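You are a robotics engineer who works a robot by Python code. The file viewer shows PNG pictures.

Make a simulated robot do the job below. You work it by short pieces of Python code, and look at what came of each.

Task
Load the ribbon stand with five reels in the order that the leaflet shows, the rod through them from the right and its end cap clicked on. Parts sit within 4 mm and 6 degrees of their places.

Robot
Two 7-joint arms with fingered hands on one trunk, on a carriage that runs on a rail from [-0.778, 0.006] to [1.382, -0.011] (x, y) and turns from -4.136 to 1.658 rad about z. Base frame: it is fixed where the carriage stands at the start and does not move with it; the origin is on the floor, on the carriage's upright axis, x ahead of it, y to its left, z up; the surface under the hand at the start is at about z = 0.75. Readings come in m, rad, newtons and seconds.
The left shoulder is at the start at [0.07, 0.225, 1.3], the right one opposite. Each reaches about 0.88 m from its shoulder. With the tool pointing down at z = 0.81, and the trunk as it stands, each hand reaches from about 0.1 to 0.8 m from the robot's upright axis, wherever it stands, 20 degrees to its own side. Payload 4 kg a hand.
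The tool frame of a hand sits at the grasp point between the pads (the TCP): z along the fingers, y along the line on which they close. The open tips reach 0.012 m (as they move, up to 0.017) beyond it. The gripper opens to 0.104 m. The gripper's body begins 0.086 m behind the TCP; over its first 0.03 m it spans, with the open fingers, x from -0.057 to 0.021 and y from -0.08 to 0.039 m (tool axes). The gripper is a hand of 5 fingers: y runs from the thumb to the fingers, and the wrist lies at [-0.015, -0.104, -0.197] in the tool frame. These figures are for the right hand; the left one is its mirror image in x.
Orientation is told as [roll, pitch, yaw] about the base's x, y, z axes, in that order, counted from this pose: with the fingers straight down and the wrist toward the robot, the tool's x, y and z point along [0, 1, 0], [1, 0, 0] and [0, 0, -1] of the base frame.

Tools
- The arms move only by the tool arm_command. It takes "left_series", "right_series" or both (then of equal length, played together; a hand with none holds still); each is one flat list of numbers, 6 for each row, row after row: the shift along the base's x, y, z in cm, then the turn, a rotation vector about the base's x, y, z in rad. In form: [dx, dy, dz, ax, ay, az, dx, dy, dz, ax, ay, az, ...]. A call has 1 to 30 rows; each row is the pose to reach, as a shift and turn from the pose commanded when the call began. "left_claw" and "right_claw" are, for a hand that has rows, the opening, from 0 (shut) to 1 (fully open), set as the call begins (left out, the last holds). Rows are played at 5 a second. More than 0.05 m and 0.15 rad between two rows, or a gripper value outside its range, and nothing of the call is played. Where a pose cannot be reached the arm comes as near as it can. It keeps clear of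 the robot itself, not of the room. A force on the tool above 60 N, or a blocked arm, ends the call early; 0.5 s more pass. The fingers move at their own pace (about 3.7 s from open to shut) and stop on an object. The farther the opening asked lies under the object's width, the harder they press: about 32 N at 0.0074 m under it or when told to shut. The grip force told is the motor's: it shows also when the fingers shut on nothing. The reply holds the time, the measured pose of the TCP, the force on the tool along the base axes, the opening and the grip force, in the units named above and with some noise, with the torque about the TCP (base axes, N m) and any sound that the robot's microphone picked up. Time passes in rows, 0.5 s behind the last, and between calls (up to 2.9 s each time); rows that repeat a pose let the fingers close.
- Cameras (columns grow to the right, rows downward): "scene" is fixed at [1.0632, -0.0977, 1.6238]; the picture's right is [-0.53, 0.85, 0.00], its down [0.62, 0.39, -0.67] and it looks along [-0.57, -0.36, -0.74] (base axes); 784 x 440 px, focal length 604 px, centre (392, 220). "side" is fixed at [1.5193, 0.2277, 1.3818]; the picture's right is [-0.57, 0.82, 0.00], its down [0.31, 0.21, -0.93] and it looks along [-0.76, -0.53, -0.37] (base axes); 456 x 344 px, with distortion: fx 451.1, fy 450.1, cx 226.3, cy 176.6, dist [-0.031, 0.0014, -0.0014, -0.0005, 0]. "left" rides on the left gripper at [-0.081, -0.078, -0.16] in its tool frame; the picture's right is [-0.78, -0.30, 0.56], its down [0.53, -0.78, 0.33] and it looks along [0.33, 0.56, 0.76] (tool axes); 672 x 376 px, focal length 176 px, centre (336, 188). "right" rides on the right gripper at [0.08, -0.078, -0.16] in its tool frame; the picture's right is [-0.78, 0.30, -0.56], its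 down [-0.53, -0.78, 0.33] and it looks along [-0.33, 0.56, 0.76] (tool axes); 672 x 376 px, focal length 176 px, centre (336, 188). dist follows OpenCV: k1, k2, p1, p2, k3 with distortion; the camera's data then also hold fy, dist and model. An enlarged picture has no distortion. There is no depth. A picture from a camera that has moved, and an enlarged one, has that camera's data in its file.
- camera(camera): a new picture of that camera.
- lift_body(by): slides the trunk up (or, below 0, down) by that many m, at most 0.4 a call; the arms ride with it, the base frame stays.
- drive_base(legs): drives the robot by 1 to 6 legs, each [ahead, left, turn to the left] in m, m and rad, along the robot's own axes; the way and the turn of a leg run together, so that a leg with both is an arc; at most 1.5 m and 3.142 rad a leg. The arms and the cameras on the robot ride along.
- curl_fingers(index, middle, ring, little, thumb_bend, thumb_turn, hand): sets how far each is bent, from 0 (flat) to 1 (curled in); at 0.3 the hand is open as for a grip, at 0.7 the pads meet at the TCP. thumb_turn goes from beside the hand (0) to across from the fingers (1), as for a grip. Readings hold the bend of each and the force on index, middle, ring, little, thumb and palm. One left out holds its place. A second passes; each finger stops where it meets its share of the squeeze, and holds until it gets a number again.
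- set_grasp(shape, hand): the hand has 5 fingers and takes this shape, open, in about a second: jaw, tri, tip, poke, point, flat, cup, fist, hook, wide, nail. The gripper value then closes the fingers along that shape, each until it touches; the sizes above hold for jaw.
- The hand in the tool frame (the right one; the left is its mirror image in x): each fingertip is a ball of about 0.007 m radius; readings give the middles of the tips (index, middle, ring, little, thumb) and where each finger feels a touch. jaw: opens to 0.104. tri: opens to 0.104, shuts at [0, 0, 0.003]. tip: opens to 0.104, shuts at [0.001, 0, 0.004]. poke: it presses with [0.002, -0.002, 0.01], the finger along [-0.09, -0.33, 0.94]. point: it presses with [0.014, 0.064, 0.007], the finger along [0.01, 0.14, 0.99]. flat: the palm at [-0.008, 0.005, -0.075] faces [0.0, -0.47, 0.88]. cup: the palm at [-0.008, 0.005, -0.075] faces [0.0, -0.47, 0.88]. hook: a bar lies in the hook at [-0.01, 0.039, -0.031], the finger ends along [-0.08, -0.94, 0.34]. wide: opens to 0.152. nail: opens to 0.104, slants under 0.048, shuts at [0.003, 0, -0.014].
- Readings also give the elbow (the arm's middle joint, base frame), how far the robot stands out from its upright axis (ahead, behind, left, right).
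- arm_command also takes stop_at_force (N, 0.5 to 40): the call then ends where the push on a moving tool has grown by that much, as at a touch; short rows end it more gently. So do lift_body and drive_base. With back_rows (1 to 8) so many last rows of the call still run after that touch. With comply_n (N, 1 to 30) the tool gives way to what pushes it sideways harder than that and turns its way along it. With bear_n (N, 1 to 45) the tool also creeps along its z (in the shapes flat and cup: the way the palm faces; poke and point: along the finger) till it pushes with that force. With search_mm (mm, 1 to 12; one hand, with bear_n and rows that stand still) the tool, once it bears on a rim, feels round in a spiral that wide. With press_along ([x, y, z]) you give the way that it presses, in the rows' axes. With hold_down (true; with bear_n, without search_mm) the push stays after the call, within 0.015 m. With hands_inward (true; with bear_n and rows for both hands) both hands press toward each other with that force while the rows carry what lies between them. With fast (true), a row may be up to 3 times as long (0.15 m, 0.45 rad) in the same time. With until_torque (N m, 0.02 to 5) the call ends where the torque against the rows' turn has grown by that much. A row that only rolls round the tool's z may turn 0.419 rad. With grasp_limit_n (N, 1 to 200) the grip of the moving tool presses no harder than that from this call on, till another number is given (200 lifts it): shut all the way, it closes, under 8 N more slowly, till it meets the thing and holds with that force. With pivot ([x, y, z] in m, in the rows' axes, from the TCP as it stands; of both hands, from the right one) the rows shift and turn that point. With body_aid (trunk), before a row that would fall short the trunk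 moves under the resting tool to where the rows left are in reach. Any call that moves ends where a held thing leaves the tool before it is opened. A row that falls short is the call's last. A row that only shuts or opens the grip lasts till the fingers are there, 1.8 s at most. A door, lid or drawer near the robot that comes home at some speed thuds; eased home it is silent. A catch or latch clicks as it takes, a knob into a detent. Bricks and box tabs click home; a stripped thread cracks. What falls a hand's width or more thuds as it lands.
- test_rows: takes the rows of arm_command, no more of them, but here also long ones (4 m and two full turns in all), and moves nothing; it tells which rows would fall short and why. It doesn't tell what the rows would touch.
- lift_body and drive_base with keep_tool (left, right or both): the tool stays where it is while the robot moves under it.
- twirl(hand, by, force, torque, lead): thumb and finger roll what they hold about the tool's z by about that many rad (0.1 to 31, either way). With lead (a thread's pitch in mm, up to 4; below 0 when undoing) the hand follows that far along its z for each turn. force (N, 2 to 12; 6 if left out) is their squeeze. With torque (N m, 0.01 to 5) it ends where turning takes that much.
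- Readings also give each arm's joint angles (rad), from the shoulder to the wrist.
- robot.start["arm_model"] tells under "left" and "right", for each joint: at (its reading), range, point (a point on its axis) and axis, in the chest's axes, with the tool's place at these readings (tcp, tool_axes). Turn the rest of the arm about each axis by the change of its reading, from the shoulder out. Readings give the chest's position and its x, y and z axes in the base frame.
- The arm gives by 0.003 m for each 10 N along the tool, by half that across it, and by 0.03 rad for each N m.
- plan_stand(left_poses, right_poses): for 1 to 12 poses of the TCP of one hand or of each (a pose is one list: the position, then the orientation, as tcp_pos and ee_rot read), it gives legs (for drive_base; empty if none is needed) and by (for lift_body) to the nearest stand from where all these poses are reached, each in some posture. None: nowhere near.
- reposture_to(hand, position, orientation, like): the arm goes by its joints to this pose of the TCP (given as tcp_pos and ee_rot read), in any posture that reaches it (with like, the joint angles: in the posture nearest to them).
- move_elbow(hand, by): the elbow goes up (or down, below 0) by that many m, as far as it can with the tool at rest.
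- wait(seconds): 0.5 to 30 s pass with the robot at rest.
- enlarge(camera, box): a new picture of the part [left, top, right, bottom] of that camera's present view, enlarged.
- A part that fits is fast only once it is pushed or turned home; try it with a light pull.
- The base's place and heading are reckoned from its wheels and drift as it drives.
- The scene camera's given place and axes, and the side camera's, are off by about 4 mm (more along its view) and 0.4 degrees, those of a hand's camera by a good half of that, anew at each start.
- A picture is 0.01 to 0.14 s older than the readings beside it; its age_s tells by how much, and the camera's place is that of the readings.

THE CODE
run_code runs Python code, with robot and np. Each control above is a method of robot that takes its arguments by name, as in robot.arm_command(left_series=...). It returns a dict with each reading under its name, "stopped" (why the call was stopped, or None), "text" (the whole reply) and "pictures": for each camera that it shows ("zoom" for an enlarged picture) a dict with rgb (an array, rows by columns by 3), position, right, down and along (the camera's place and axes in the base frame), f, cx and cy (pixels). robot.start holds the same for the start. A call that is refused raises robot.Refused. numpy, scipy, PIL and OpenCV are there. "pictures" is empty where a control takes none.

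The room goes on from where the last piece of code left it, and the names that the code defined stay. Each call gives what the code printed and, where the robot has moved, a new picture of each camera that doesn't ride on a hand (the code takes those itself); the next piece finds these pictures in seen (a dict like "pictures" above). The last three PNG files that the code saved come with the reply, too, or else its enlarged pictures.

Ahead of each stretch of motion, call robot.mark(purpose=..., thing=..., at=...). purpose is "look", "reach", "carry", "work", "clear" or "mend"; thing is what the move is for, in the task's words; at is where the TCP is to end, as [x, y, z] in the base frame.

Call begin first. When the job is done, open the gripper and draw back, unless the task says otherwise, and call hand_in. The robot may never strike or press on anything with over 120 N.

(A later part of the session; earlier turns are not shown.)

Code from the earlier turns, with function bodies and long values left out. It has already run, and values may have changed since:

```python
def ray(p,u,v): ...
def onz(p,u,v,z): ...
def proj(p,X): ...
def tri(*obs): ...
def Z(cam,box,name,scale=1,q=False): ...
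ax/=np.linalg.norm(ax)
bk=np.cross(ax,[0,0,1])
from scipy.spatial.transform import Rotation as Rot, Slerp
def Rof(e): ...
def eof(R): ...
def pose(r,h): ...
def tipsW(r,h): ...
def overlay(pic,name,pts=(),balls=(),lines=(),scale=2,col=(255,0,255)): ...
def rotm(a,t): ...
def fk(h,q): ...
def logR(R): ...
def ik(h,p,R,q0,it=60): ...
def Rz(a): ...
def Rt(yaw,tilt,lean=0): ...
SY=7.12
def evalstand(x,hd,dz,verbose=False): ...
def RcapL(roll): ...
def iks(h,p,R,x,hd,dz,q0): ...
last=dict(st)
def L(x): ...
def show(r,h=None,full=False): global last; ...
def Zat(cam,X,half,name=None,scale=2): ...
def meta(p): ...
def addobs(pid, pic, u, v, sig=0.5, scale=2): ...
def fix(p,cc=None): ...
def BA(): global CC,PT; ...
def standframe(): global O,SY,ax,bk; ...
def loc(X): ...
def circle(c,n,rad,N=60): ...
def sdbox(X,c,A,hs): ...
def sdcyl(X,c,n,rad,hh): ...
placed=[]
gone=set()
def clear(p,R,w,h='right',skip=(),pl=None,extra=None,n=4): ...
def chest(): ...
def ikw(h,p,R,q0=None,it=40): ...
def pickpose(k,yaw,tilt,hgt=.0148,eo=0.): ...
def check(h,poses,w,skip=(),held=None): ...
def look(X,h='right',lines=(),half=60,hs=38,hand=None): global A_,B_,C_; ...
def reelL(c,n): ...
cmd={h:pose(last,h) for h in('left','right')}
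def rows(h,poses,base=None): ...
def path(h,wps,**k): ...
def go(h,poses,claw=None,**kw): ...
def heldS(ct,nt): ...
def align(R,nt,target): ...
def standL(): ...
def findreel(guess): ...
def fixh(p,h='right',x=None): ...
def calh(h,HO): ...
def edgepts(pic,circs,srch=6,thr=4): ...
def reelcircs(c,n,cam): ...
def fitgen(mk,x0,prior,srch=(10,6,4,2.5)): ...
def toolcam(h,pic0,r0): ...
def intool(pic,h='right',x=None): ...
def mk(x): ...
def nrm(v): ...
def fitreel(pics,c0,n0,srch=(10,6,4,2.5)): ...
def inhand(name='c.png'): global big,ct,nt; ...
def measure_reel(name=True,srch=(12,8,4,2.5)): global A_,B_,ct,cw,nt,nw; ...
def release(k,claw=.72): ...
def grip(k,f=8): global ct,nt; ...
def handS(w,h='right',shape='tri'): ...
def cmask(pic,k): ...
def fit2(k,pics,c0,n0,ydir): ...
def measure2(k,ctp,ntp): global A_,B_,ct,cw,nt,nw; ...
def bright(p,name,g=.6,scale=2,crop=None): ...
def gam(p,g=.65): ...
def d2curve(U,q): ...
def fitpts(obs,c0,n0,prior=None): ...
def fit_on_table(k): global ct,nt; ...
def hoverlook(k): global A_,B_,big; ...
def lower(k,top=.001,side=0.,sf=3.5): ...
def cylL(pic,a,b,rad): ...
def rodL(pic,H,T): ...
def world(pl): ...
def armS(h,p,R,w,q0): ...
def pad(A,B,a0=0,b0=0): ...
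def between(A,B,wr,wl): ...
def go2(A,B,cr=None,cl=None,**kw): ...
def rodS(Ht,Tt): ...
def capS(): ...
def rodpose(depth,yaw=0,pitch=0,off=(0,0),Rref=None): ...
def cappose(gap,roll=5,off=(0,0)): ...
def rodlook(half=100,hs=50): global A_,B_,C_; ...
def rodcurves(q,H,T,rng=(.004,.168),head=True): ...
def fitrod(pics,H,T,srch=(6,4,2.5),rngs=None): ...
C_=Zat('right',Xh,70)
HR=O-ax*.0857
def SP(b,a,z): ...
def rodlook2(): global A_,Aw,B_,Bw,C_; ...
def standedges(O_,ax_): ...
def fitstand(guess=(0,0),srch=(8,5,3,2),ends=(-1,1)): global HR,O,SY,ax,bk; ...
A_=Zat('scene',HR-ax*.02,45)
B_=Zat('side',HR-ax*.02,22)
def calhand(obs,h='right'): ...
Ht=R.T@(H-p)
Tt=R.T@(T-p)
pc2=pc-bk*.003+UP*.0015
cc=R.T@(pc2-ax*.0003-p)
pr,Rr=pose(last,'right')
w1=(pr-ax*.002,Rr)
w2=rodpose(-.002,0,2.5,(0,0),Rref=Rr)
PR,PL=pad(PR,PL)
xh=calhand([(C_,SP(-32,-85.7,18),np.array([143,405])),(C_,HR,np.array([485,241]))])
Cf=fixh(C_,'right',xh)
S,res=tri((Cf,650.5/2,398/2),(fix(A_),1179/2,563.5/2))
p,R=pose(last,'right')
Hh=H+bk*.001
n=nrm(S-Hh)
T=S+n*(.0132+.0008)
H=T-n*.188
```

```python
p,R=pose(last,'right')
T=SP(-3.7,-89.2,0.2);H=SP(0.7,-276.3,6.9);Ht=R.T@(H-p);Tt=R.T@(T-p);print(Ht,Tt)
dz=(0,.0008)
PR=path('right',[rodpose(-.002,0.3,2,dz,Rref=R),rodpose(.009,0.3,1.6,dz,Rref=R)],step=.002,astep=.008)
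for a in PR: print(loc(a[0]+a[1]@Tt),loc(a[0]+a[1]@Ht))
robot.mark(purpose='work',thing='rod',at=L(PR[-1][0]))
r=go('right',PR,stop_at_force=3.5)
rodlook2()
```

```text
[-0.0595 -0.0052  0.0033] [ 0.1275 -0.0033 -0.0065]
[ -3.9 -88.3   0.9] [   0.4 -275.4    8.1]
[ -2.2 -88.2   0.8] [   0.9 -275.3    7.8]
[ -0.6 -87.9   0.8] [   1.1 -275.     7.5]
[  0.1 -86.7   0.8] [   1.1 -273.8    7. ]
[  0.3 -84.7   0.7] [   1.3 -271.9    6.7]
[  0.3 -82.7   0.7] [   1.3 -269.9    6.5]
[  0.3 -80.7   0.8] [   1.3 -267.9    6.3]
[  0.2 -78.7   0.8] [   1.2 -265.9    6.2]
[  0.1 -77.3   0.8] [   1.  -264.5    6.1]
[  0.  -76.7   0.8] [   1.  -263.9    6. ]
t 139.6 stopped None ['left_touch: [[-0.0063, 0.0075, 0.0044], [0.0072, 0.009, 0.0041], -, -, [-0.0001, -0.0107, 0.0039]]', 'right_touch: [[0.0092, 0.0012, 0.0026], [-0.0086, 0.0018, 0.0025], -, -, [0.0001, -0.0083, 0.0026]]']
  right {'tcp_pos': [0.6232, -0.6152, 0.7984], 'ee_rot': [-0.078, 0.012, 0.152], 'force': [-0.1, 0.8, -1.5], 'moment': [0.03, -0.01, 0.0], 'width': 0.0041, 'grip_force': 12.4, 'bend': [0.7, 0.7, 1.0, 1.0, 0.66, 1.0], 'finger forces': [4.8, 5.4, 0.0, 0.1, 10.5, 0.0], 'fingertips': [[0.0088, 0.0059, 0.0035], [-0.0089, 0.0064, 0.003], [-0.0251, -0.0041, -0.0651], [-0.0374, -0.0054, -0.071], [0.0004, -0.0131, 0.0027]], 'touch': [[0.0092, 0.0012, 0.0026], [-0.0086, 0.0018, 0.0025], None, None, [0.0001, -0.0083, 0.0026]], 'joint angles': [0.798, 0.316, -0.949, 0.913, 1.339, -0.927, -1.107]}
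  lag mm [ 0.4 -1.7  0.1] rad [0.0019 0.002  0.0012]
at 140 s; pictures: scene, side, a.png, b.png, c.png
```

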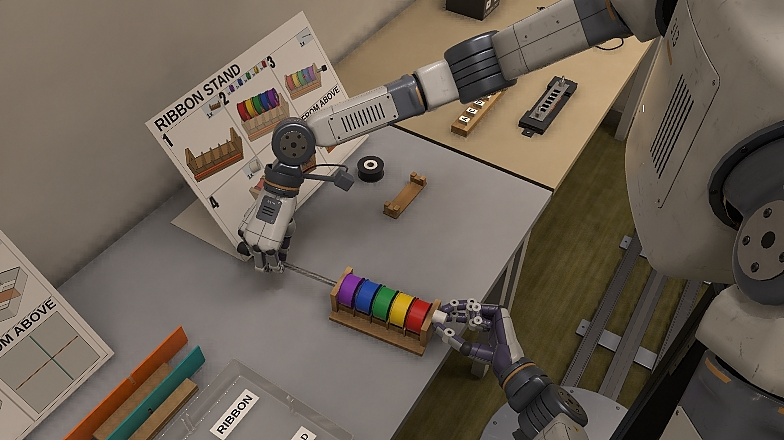

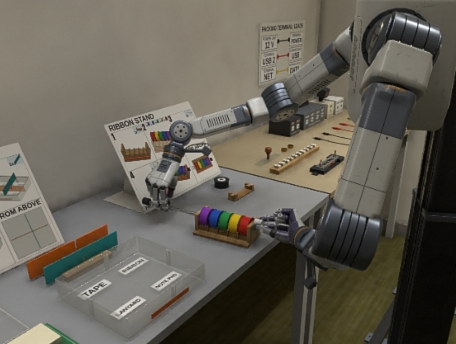

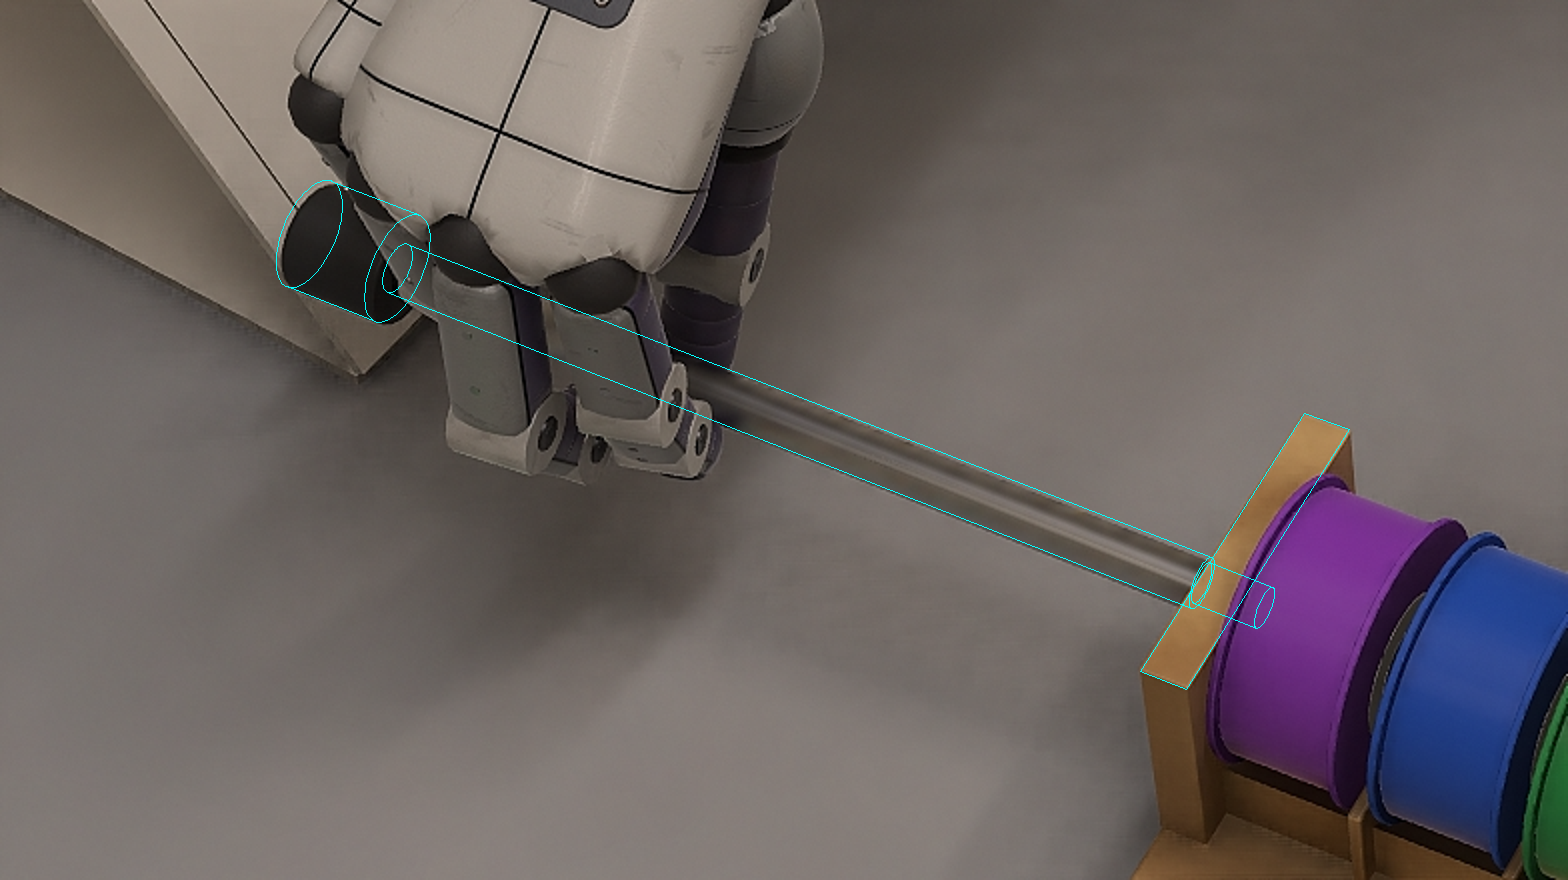

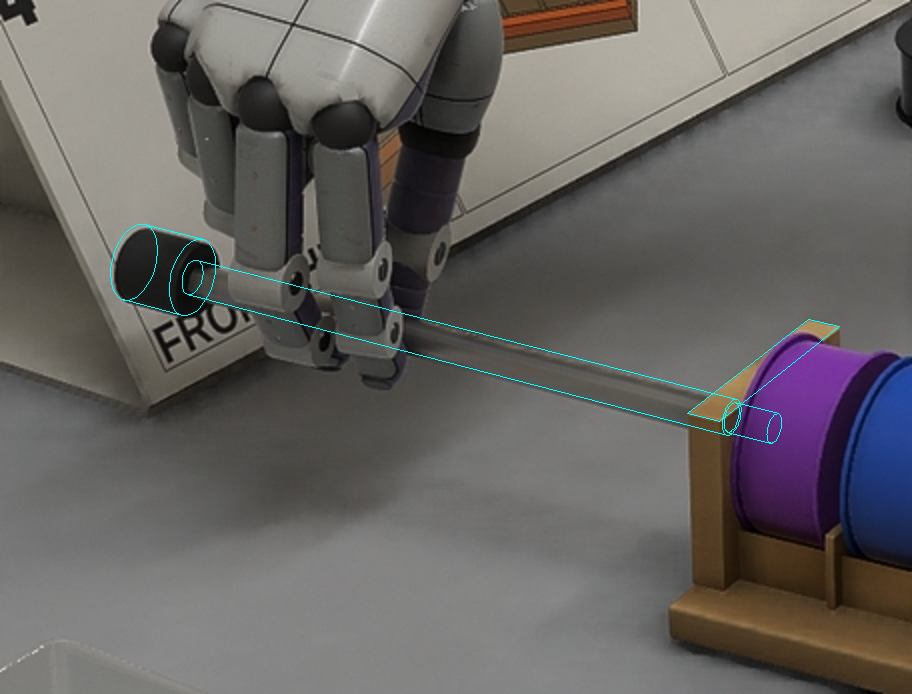

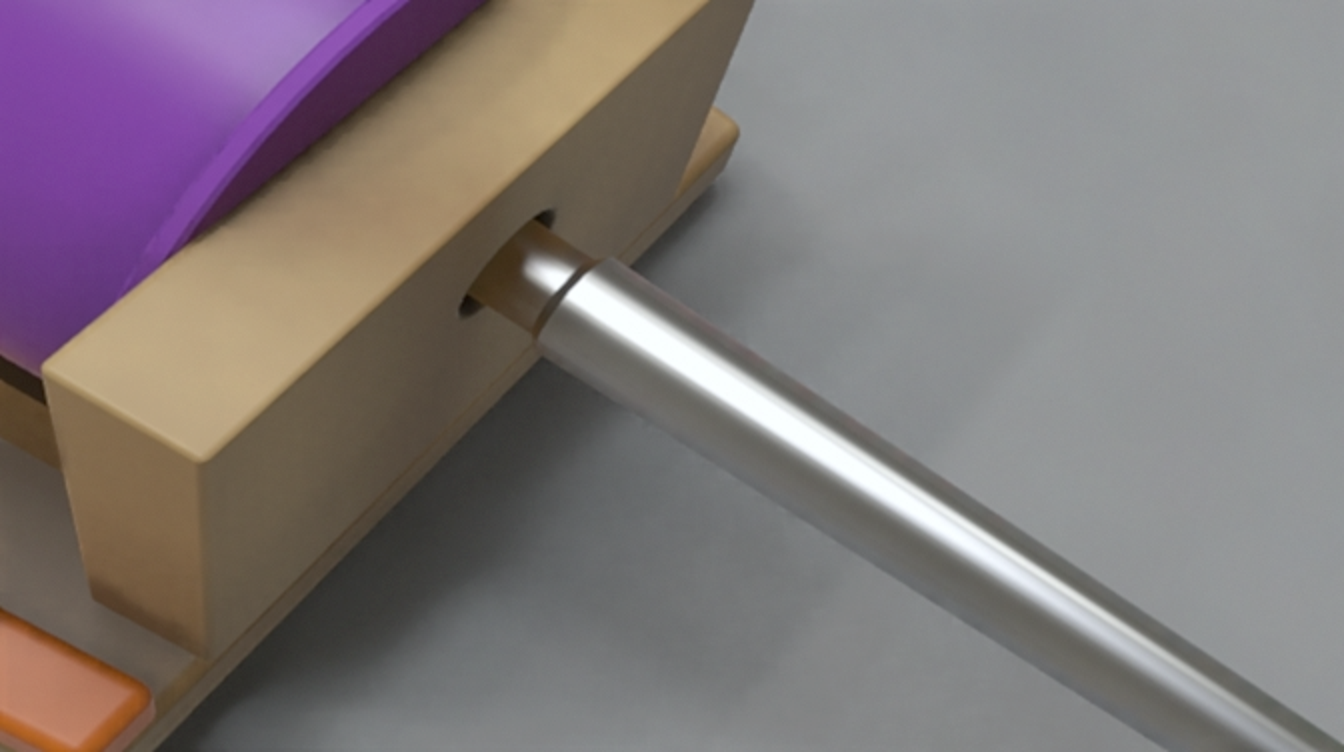

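```python
xh=calhand([(C_,SP(-32,-85.7,18),np.array([204,464])),(C_,HR+bk*.006,np.array([553,213])),(C_,HR-bk*.006,np.array([461,315]))])
Cf=fixh(C_,'right',xh)
p,R=pose(last,'right');H=p+R@Ht;T=p+R@Tt;n=nrm(T-H);print(loc(T),loc(H))
overlay(Cf,'c.png',lines=rodL(Cf,H,T)+standL()[:1]+[circle(HR,ax,.006)])
dz=(-.0002,0.0001)
PR=path('right',[rodpose(.018,0,1.0,dz,Rref=R),rodpose(.03,0,0.1,dz,Rref=R),rodpose(.06,0,0,(-.0002,-.0002),Rref=R),rodpose(.104,0,0,(-.0002,-.0002),Rref=R)],step=.005,astep=.008)
for a in PR: print(loc(a[0]+a[1]@Tt),loc(a[0]+a[1]@Ht))
check('right',PR,.005)
check('right',PR,.005,held=rodS(Ht,Tt)[20:])
```

```text
handcam [ 0.0009  0.0008  0.0042 -0.0033 -0.0052 -0.0012] [-0.1  0.4  1.8  1.7 -1.5 -2.1 -0.1 -0.2 -0.9 -0.2 -0.   0.8]
[  0.  -78.5   1.2] [   1.2 -265.7    6. ]
[ -0.1 -74.5   0.6] [   0.6 -261.8    5.3]
[ -0.2 -70.4   0.3] [   0.1 -257.7    4.1]
[ -0.3 -65.6   0. ] [  -0.3 -252.8    2.8]
[ -0.2 -60.7  -0.2] [  -0.2 -248.     1.4]
[ -0.2 -55.8   0.1] [  -0.2 -243.1    0.4]
[ -0.2 -50.9  -0. ] [  -0.2 -238.2    0.3]
[ -0.2 -45.9  -0.1] [  -0.2 -233.2    0.1]
[ -0.2 -41.   -0.2] [  -0.2 -228.3   -0. ]
[ -0.2 -36.1  -0.2] [  -0.2 -223.3   -0.1]
[ -0.2 -31.1  -0.2] [  -0.2 -218.4   -0.2]
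[ -0.2 -26.2  -0.2] [  -0.2 -213.5   -0.2]
[ -0.2 -21.2  -0.2] [  -0.2 -208.5   -0.2]
[ -0.2 -16.3  -0.2] [  -0.2 -203.6   -0.2]
[ -0.2 -11.4  -0.2] [  -0.2 -198.6   -0.2]
[-0.2 -6.4 -0.2] [  -0.2 -193.7   -0.2]
[-0.2 -1.5 -0.2] [  -0.2 -188.7   -0.2]
[-0.2  3.5 -0.2] [  -0.2 -183.8   -0.2]
[-0.2  8.4 -0.2] [  -0.2 -178.9   -0.2]
[-0.2 13.4 -0.2] [  -0.2 -173.9   -0.2]
[-0.2 16.8 -0.2] [  -0.2 -170.5   -0.2]
[-0.2 18.3 -0.2] [  -0.2 -169.    -0.2]
21 rows; nearest [((2.6, 'wallR', 1), 20), ((4.0, 'wallR', 1), 19), ((7.4, 'wallR', 1), 18), ((12.3, 'wallR', 1), 17)] q [ 0.62  0.46 -0.99  1.35  1.15 -0.9  -0.77]
every row is in reach
21 rows; nearest [((2.6, 'wallR', 1), 20), ((4.0, 'wallR', 1), 19), ((7.4, 'wallR', 1), 18), ((12.3, 'wallR', 1), 17)] q [ 0.62  0.46 -0.99  1.35  1.15 -0.9  -0.77]
every row is in reach
at 140 s; pictures: scene, side, c.png
```

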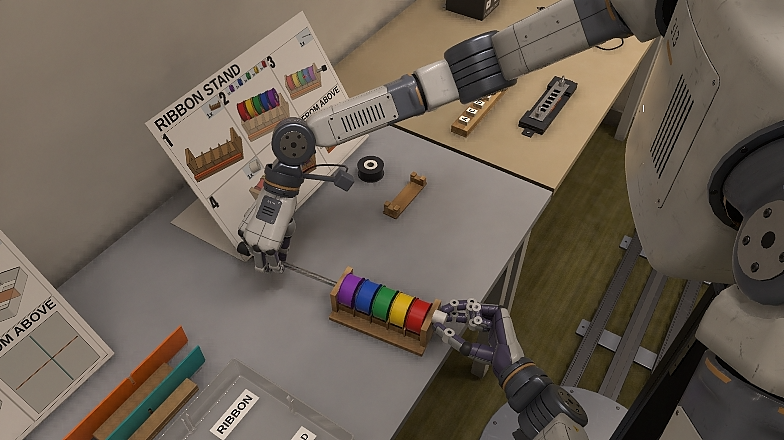

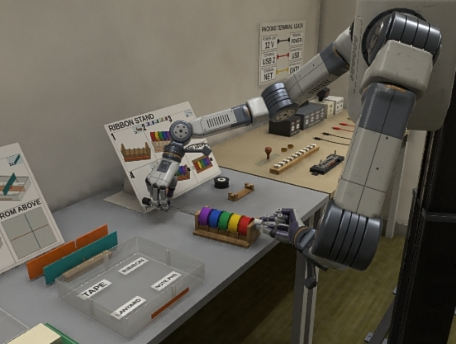

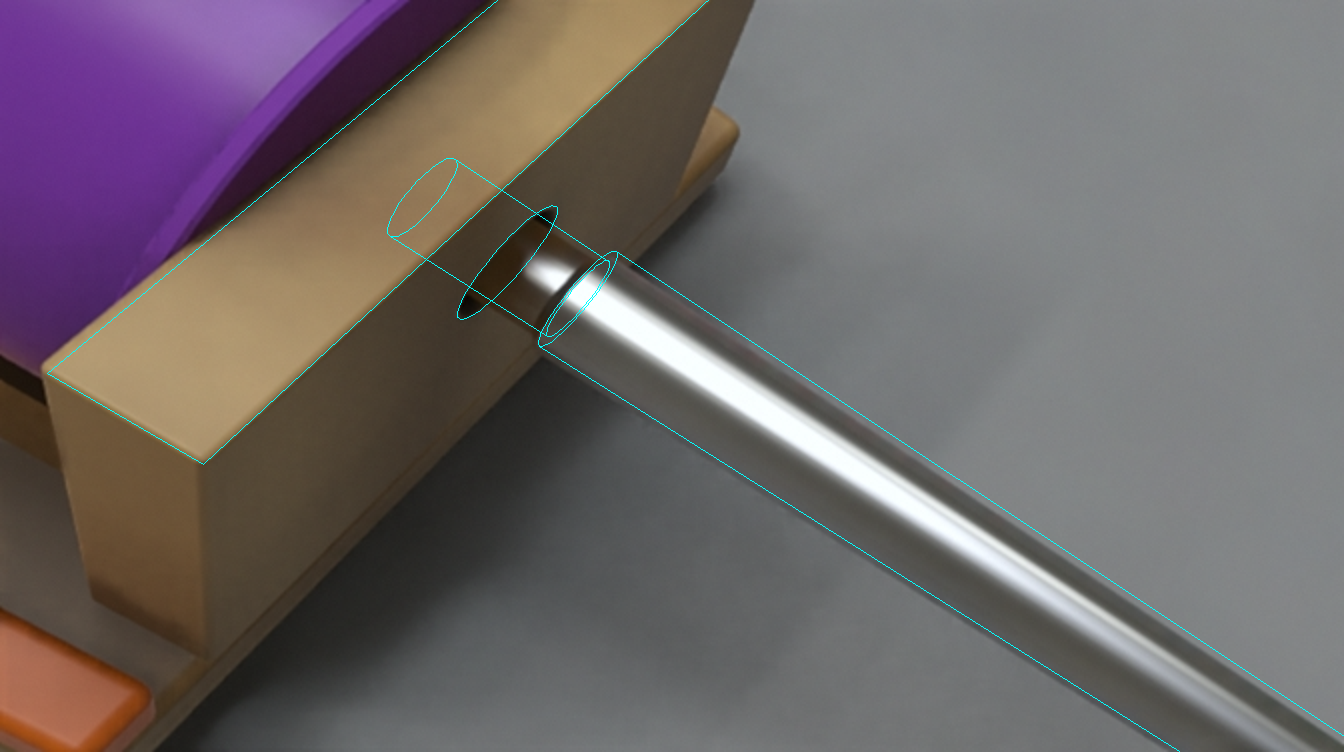

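```python
PR=path('right',[rodpose(.018,0,1.0,dz,Rref=R),rodpose(.03,0,0.1,dz,Rref=R),rodpose(.06,0,0,(-.0002,-.0002),Rref=R),rodpose(.103,0,0,(-.0002,-.0004),Rref=R)],step=.005,astep=.008)
robot.mark(purpose='work',thing='rod',at=L(PR[-1][0]))
r=go('right',PR,stop_at_force=5)
print(r['left_force'],robot.start['right_force'],robot.start['right_moment'])
def rodlook3():
    global A_,B_,C_
    p,R=pose(last,'right');H=p+R@Ht;T=p+R@Tt;print(loc(T),loc(H),loc(p))
    A_=Zat('scene',SP(0,-45,0),105);B_=Zat('side',SP(0,-45,0),55);C_=Zat('right',HR,110)
    overlay(fix(A_),'a.png',lines=rodL(fix(A_),H,T)+standL()[:2]);overlay(fix(B_),'b.png',lines=rodL(fix(B_),H,T)+standL()[:2]);bright(C_,'c.png',.8)
rodlook3()
```

```text
t 144.1 stopped None ['left_touch: [[-0.0061, 0.0075, 0.0038], [0.0062, 0.0103, 0.0045], -, -, [0.0008, -0.0106, 0.0037]]', 'right_touch: [[0.0084, 0.0019, 0.0016], [-0.0091, 0.0017, 0.0025], -, -, [-0.0002, -0.0075, 0.0018]]']
  right {'tcp_pos': [0.6083, -0.521, 0.793], 'ee_rot': [-0.056, 0.014, 0.147], 'force': [-0.1, -0.9, -0.9], 'moment': [0.01, 0.01, -0.03], 'width': 0.0039, 'grip_force': 11.6, 'bend': [0.7, 0.7, 1.0, 1.0, 0.66, 1.0], 'finger forces': [5.4, 4.8, 0.0, 0.1, 10.4, 0.0], 'fingertips': [[0.0088, 0.0059, 0.0035], [-0.0097, 0.0054, 0.0042], [-0.0251, -0.0041, -0.0651], [-0.0374, -0.0054, -0.071], [0.0004, -0.0131, 0.0027]], 'touch': [[0.0084, 0.0019, 0.0016], [-0.0091, 0.0017, 0.0025], None, None, [-0.0002, -0.0075, 0.0018]], 'joint angles': [0.646, 0.469, -1.033, 1.342, 1.176, -0.874, -0.77]}
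  lag mm [-0.9 -0.5 -0.5] rad [-0.0041  0.0018  0.0012]
[-0.1, 0.3, -0.1] [-0.7, -0.3, 0.5] [0.01, 0.01, 0.03]
[-1.3 17.  -1.4] [  -1.1 -170.3   -0.7] [   3.4 -110.7   -0.8]
at 144 s; pictures: scene, side, a.png, b.png, c.png
```

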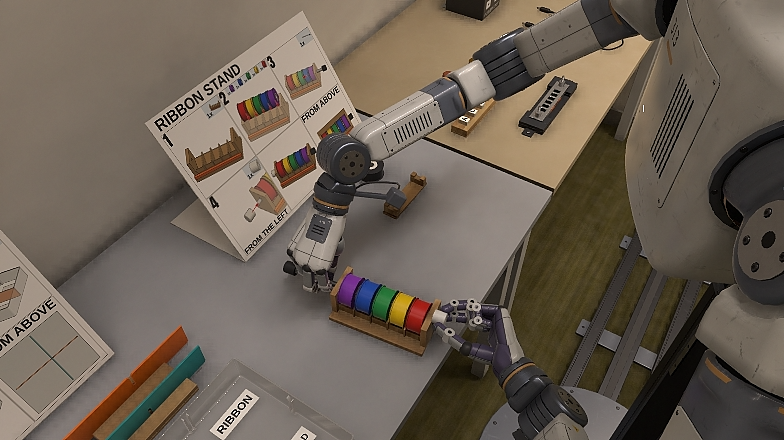

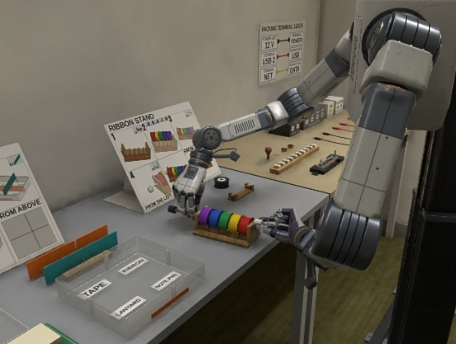

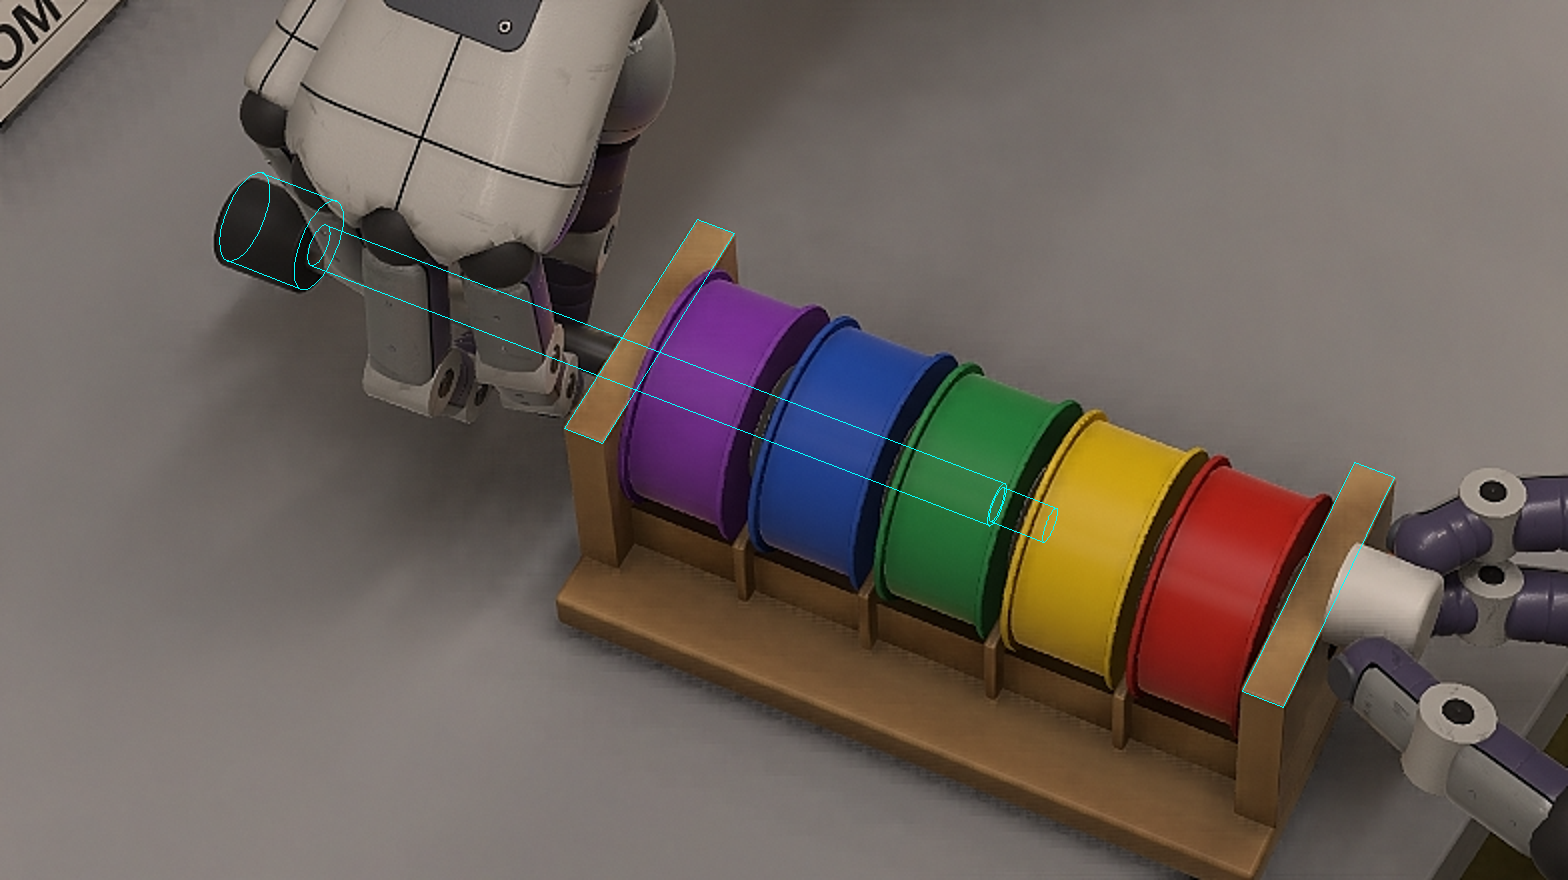

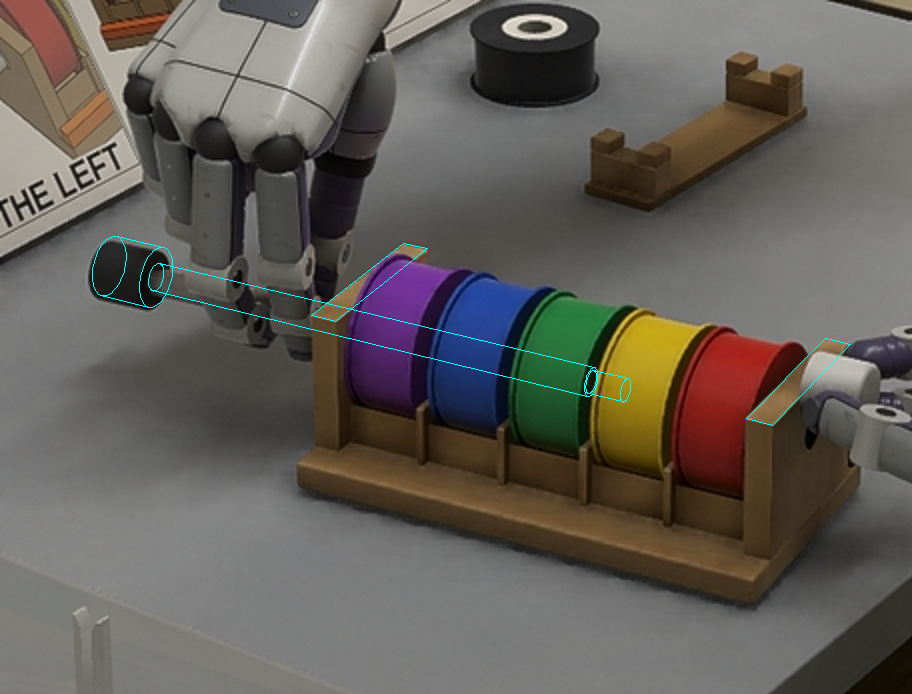

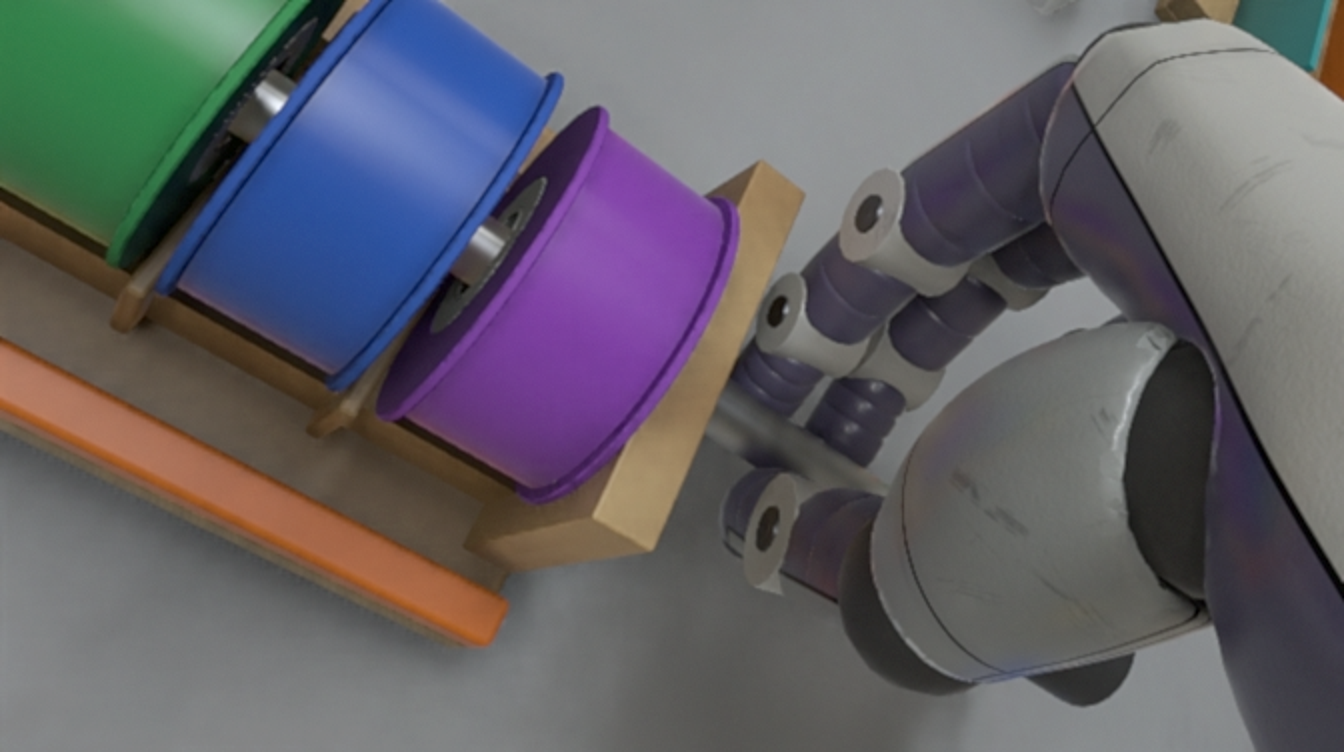

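```python
print(list(world(placed).keys()),gone)
np.set_printoptions(linewidth=150)
for w in (.03,.06,.104):
    X=handS(w,'right');print(w,len(X));print(np.round(np.c_[X[::6],X[5::6]]*1000,0))
```

```text
['table', 'wallL', 'wallR', 'div0', 'div1', 'div2', 'div3', 'base', 'strip', 'red', 'green', 'yellow', 'black', 'blue', 'purple', 'leaflet', 'box', 'rack', 'cradle', 'rod', 'cap', 'stamp', 'letters'] {'rod', 'cap'}
0.03 120
[[  12.   30.  -80.   10.   12.   40.  -36.    8.]
 [  12.   40.  -36.    8.   12.   36.  -12.    8.]
 [  12.   36.  -12.    8.    9.   28.    4.    7.]
 [ -10.   34.  -81.   10.   -8.   49.  -37.    8.]
 [  -8.   49.  -37.    8.   -9.   40.  -10.    8.]
 [  -9.   40.  -10.    8.   -9.   28.    4.    7.]
 [ -32.   30.  -80.    9.  -31.   22.  -35.    8.]
 [ -31.   22.  -35.    8.  -27.   -1.  -36.    8.]
 [ -27.   -1.  -36.    8.  -23.   -7.  -53.    7.]
 [ -48.   22.  -84.    8.  -45.   15.  -47.    8.]
 [ -45.   15.  -47.    8.  -41.   -2.  -45.    8.]
 [   9.  -28.  -95.   15.    4.  -40.  -52.   11.]
 [   4.  -40.  -52.   11.    0.  -44.  -17.    8.]
 [   0.  -44.  -17.    8.    0.  -31.    3.    7.]
 [   8.   25.  -84.   13.    2.  -40. -120.   18.]
 [ -44.   15.  -88.   12.  -35.  -40. -120.   19.]
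 [ -15.  -55. -135.   36.  -15.  -72. -153.   42.]
 [ -35. -104. -197.   45.    5. -104. -197.   45.]
 [  25.  -75. -160.   10.   80.  -84. -168.   10.]
 [  85.  -86. -171.   27.   85.  -86. -171.   27.]]
0.06 120
[[  12.   30.  -80.   10.   12.   45.  -36.    8.]
 [  12.   45.  -36.    8.   12.   53.  -12.    8.]
 [  12.   53.  -12.    8.    9.   58.    4.    7.]
 [ -10.   34.  -81.   10.   -8.   63.  -37.    8.]
 [  -8.   63.  -37.    8.   -9.   64.  -10.    8.]
 [  -9.   64.  -10.    8.   -9.   58.    4.    7.]
 [ -32.   30.  -80.    9.  -31.   22.  -35.    8.]
 [ -31.   22.  -35.    8.  -27.   -1.  -36.    8.]
 [ -27.   -1.  -36.    8.  -23.   -7.  -53.    7.]
 [ -48.   22.  -84.    8.  -45.   15.  -47.    8.]
 [ -45.   15.  -47.    8.  -41.   -2.  -45.    8.]
 [   9.  -28.  -95.   15.    4.  -44.  -52.   11.]
 [   4.  -44.  -52.   11.    0.  -57.  -17.    8.]
 [   0.  -57.  -17.    8.    0.  -61.    3.    7.]
 [   8.   25.  -84.   13.    2.  -40. -120.   18.]
 [ -44.   15.  -88.   12.  -35.  -40. -120.   19.]
 [ -15.  -55. -135.   36.  -15.  -72. -153.   42.]
 [ -35. -104. -197.   45.    5. -104. -197.   45.]
 [  25.  -75. -160.   10.   80.  -84. -168.   10.]
 [  85.  -86. -171.   27.   85.  -86. -171.   27.]]
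0.104 120
[[  12.   30.  -80.   10.   12.   51.  -36.    8.]
 [  12.   51.  -36.    8.   12.   77.  -12.    8.]
 [  12.   77.  -12.    8.    9.  102.    4.    7.]
 [ -10.   34.  -81.   10.   -8.   83.  -37.    8.]
 [  -8.   83.  -37.    8.   -9.   99.  -10.    8.]
 [  -9.   99.  -10.    8.   -9.  102.    4.    7.]
 [ -32.   30.  -80.    9.  -31.   22.  -35.    8.]
 [ -31.   22.  -35.    8.  -27.   -1.  -36.    8.]
 [ -27.   -1.  -36.    8.  -23.   -7.  -53.    7.]
 [ -48.   22.  -84.    8.  -45.   15.  -47.    8.]
 [ -45.   15.  -47.    8.  -41.   -2.  -45.    8.]
 [   9.  -28.  -95.   15.    4.  -51.  -52.   11.]
 [   4.  -51.  -52.   11.    0.  -75.  -17.    8.]
 [   0.  -75.  -17.    8.    0. -105.    3.    7.]
 [   8.   25.  -84.   13.    2.  -40. -120.   18.]
 [ -44.   15.  -88.   12.  -35.  -40. -120.   19.]
 [ -15.  -55. -135.   36.  -15.  -72. -153.   42.]
 [ -35. -104. -197.   45.    5. -104. -197.   45.]
 [  25.  -75. -160.   10.   80.  -84. -168.   10.]
 [  85.  -86. -171.   27.   85.  -86. -171.   27.]]
at 144 s; pictures: none, as the robot has not moved
```

```python
def rodsd(Y,H,n): return np.minimum(sdcyl(Y,H+n*.094,n,.005,.094),sdcyl(Y,H-n*.01,n,.011,.01))
def pushpose(a,up=-1.5,b=0,lean=35,w=.046,yaw=None):
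    R=Rt(SY-90 if yaw is None else yaw,0,lean);return SP(b,a-7,up)-R@np.array([0,w-.002,.004]),R
p,R=pushpose(-190);print(loc(p),[np.round([v@bk,v@ax,v[2]],2) for v in R.T])
p0,R0_=cmd['right'];Hn=SP(-.3,-171,-1)
end=pushpose(-197,up=-3)
sl=Slerp([0,1],Rot.from_matrix([R0_,end[1]]));f=lambda s:sl(s).as_matrix()
wps=[(SP(4,-116,14),f(.03)),(SP(4,-135,30),f(.3)),(SP(2,-168,38),f(.75)),end]
PR=[cmd['right']]*2+path('right',wps,step=.02)
q=last['right_joint angles']
for i,(p,R) in enumerate(PR):
    o=[]
    for lag in(0,.5):
        w=min(.046,.009+.014*max(0,(i+1)*.2+.25-lag));X=handS(w);Y=p+X[:,:3]@R.T;o.append(round(1000*(rodsd(Y,Hn,ax)-X[:,3]).min(),1))
    q,e,mg,fo=ikw('right',p,R,q,12)
    print(i,loc(p),o,clear(p,R,w,extra=fo,n=2),np.round(q,2))
PP=path('right',[pushpose(-105.7)],step=.02,start=end)
check('right',PR+PP,.046);between(PR+PP,[cmd['left']]*len(PR+PP),.046,.015)
```

```text
[   0.  -163.3   27. ] [array([ 1., -0.,  0.]), array([-0.  , -0.82, -0.57]), array([ 0.  ,  0.57, -0.82])]
0 [   4.4 -110.4   -0.3] [np.float64(-0.5), np.float64(-6.6)] [(3.6, 'wallR', 1), (15.6, 'purple', 1)] [ 0.64  0.47 -1.03  1.35  1.18 -0.88 -0.77]
1 [   4.4 -110.4   -0.3] [np.float64(2.2), np.float64(-4.6)] [(3.6, 'wallR', 1), (15.8, 'purple', 1)] [ 0.64  0.47 -1.03  1.35  1.17 -0.88 -0.77]
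2 [   4.2 -113.2    8. ] [np.float64(6.3), np.float64(-0.1)] [(7.6, 'wallR', 1), (20.2, 'purple', 2)] [ 0.65  0.47 -1.02  1.36  1.16 -0.9  -0.72]
3 [   3.9 -119.1   17.9] [np.float64(14.3), np.float64(9.2)] [(17.6, 'wallR', 2), (29.3, 'purple', 2)] [ 0.67  0.47 -1.02  1.38  1.11 -0.93 -0.59]
4 [   3.9 -124.6   23.6] [np.float64(19.2), np.float64(14.3)] [(26.4, 'wallR', 2), (37.7, 'purple', 13)] [ 0.68  0.46 -1.01  1.38  1.04 -0.96 -0.42]
5 [   4.  -129.8   27.5] [np.float64(21.0), np.float64(16.7)] [(30.0, 'wallR', 13), (40.2, 'purple', 13)] [ 0.7   0.44 -1.01  1.37  0.98 -1.   -0.26]
6 [   4.  -135.1   30.1] [np.float64(20.3), np.float64(17.7)] [(32.7, 'wallR', 13), (42.6, 'purple', 13)] [ 0.72  0.42 -1.01  1.36  0.93 -1.04 -0.11]
7 [   3.7 -141.4   32.2] [np.float64(15.5), np.float64(13.9)] [(36.2, 'wallR', 13), (45.5, 'purple', 13)] [ 0.74  0.4  -1.01  1.33  0.89 -1.09  0.02]
8 [   3.3 -148.4   34.2] [np.float64(13.2), np.float64(10.8)] [(40.4, 'wallR', 13), (49.2, 'purple', 13)] [ 0.76  0.38 -1.01  1.29  0.86 -1.13  0.15]
9 [   2.9 -155.5   35.8] [np.float64(10.7), np.float64(9.2)] [(44.7, 'wallR', 13), (52.8, 'purple', 13)] [ 0.79  0.36 -1.02  1.24  0.84 -1.18  0.26]
10 [   2.5 -161.6   37. ] [np.float64(8.0), np.float64(6.7)] [(48.4, 'wallR', 13), (55.2, 'table', 5)] [ 0.82  0.33 -1.03  1.19  0.83 -1.22  0.37]
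11 [   2.2 -166.2   37.8] [np.float64(8.6), np.float64(5.3)] [(50.8, 'wallR', 13), (53.4, 'table', 5)] [ 0.85  0.31 -1.04  1.14  0.83 -1.26  0.48]
12 [   2.  -168.3   37.9] [np.float64(8.2), np.float64(5.6)] [(50.7, 'table', 5), (51.6, 'wallR', 13)] [ 0.87  0.28 -1.05  1.09  0.83 -1.3   0.6 ]
13 [   1.5 -169.4   35.6] [np.float64(7.6), np.float64(6.6)] [(45.6, 'table', 5), (50.6, 'wallR', 13)] [ 0.89  0.26 -1.07  1.04  0.84 -1.33  0.7 ]
14 [   0.8 -170.1   31.1] [np.float64(6.5), np.float64(6.5)] [(39.1, 'table', 5), (48.9, 'wallR', 13)] [ 0.91  0.23 -1.09  0.97  0.85 -1.36  0.8 ]
15 [   0.3 -170.3   27.2] [np.float64(6.0), np.float64(6.0)] [(34.4, 'table', 5), (47.7, 'wallR', 13)] [ 0.93  0.22 -1.11  0.92  0.88 -1.37  0.87]
16 [  -0.  -170.3   25.5] [np.float64(5.4), np.float64(5.4)] [(32.4, 'table', 5), (47.1, 'wallR', 13)] [ 0.94  0.21 -1.13  0.9   0.9  -1.37  0.9 ]
24 rows; nearest [((12.2, 'wallR', 1), 0), ((12.2, 'wallR', 1), 1), ((15.6, 'purple', 13), 20), ((15.9, 'purple', 13), 21)] q [ 0.92  0.38 -1.35  1.34  0.96 -1.39  1.24]
every row is in reach
arm to arm [161, 161, 168, 178, 187, 196, 200, 201, 204, 208, 211, 213, 214, 214, 215, 215, 215, 207, 193, 176, 159, 142, 130, 125]
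at 144 s; pictures: scene, side
```

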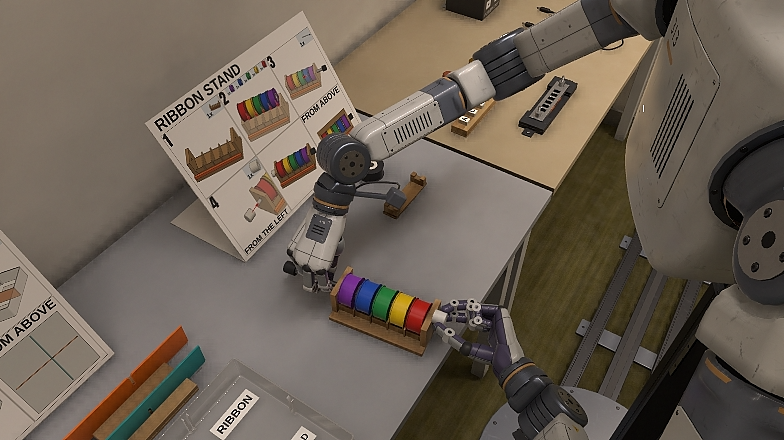

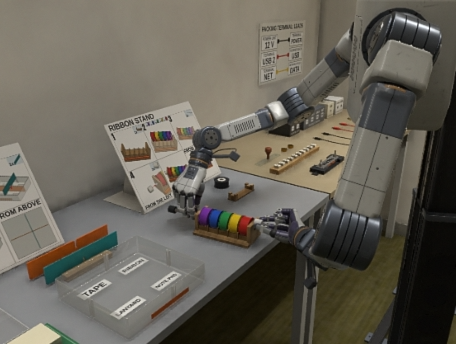

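```python
print([j['range'] for j in robot.start['arm_model']['right']['joints']] if 'joints' in robot.start['arm_model']['right'] else robot.start['arm_model']['right'])
robot.mark(purpose='clear',thing='rod',at=L(cmd['right'][0]))
r=go('right',[cmd['right']],claw=.2)
rodlook3()
```

```text
{'at': [-0.71942, 0.562, 0.95923, 2.50996, 1.06029, -1.42977, 0.02129], 'range': [[-1.15192, 2.96706], [-0.40143, 2.56563], [-2.56563, 2.56563], [0.03491, 2.51327], [-2.86234, 2.86234], [-2.00713, 2.00713], [-3.00197, 3.00197]], 'point': [[0.07, -0.155, 0.0], [0.07, -0.225, 0.0], [0.0131, -0.2794, -0.0649], [-0.1052, -0.42, -0.2174], [-0.0106, -0.4354, -0.1762], [0.1797, -0.4308, -0.0708], [0.2128, -0.4308, -0.1147]], 'axis': [[0.0, -1.0, 0.0], [-0.7522, 0.0, 0.659], [-0.5576, -0.5328, -0.6365], [-0.4143, -0.4858, 0.7696], [0.8748, 0.0209, 0.4841], [0.0168, -0.9998, 0.0128], [0.6024, -0.0001, -0.7982]], 'slides': [False, False, False, False, False, False, False], 'tcp': [0.2843, -0.4158, -0.268], 'tool_axes': [[0.0002, 1.0, 0.0001], [1.0, -0.0002, 0.0008], [0.0008, 0.0001, -1.0]]}
t 145.4 stopped None ['left_touch: [[-0.0059, 0.008, 0.0039], [0.0054, 0.0099, 0.004], -, -, [-0.0002, -0.0111, 0.0035]]']
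  right {'tcp_pos': [0.6086, -0.5211, 0.7933], 'ee_rot': [-0.056, 0.013, 0.147], 'force': [-0.8, -0.8, -0.6], 'mean force': [-0.22, 0.03, -0.26], 'moment': [0.04, -0.01, 0.0], 'width': 0.021, 'grip_force': 0.2, 'bend': [0.62, 0.62, 0.96, 0.97, 0.62, 1.0], 'finger forces': [0.0, 0.0, 0.0, 0.1, 0.0, 0.1], 'fingertips': [[0.0085, 0.0175, 0.0043], [-0.0086, 0.0172, 0.0037], [-0.0249, -0.0083, -0.0567], [-0.0365, -0.008, -0.0629], [-0.0001, -0.0181, 0.0037]], 'joint angles': [0.646, 0.469, -1.033, 1.342, 1.176, -0.874, -0.77]}
  lag mm [-0.6 -0.6 -0.2] rad [-0.004   0.0008  0.0012]
[-1.1 16.8 -1.1] [  -0.8 -170.4   -0.4] [   3.7 -110.8   -0.5]
at 145 s; pictures: scene, side, a.png, b.png, c.png
```

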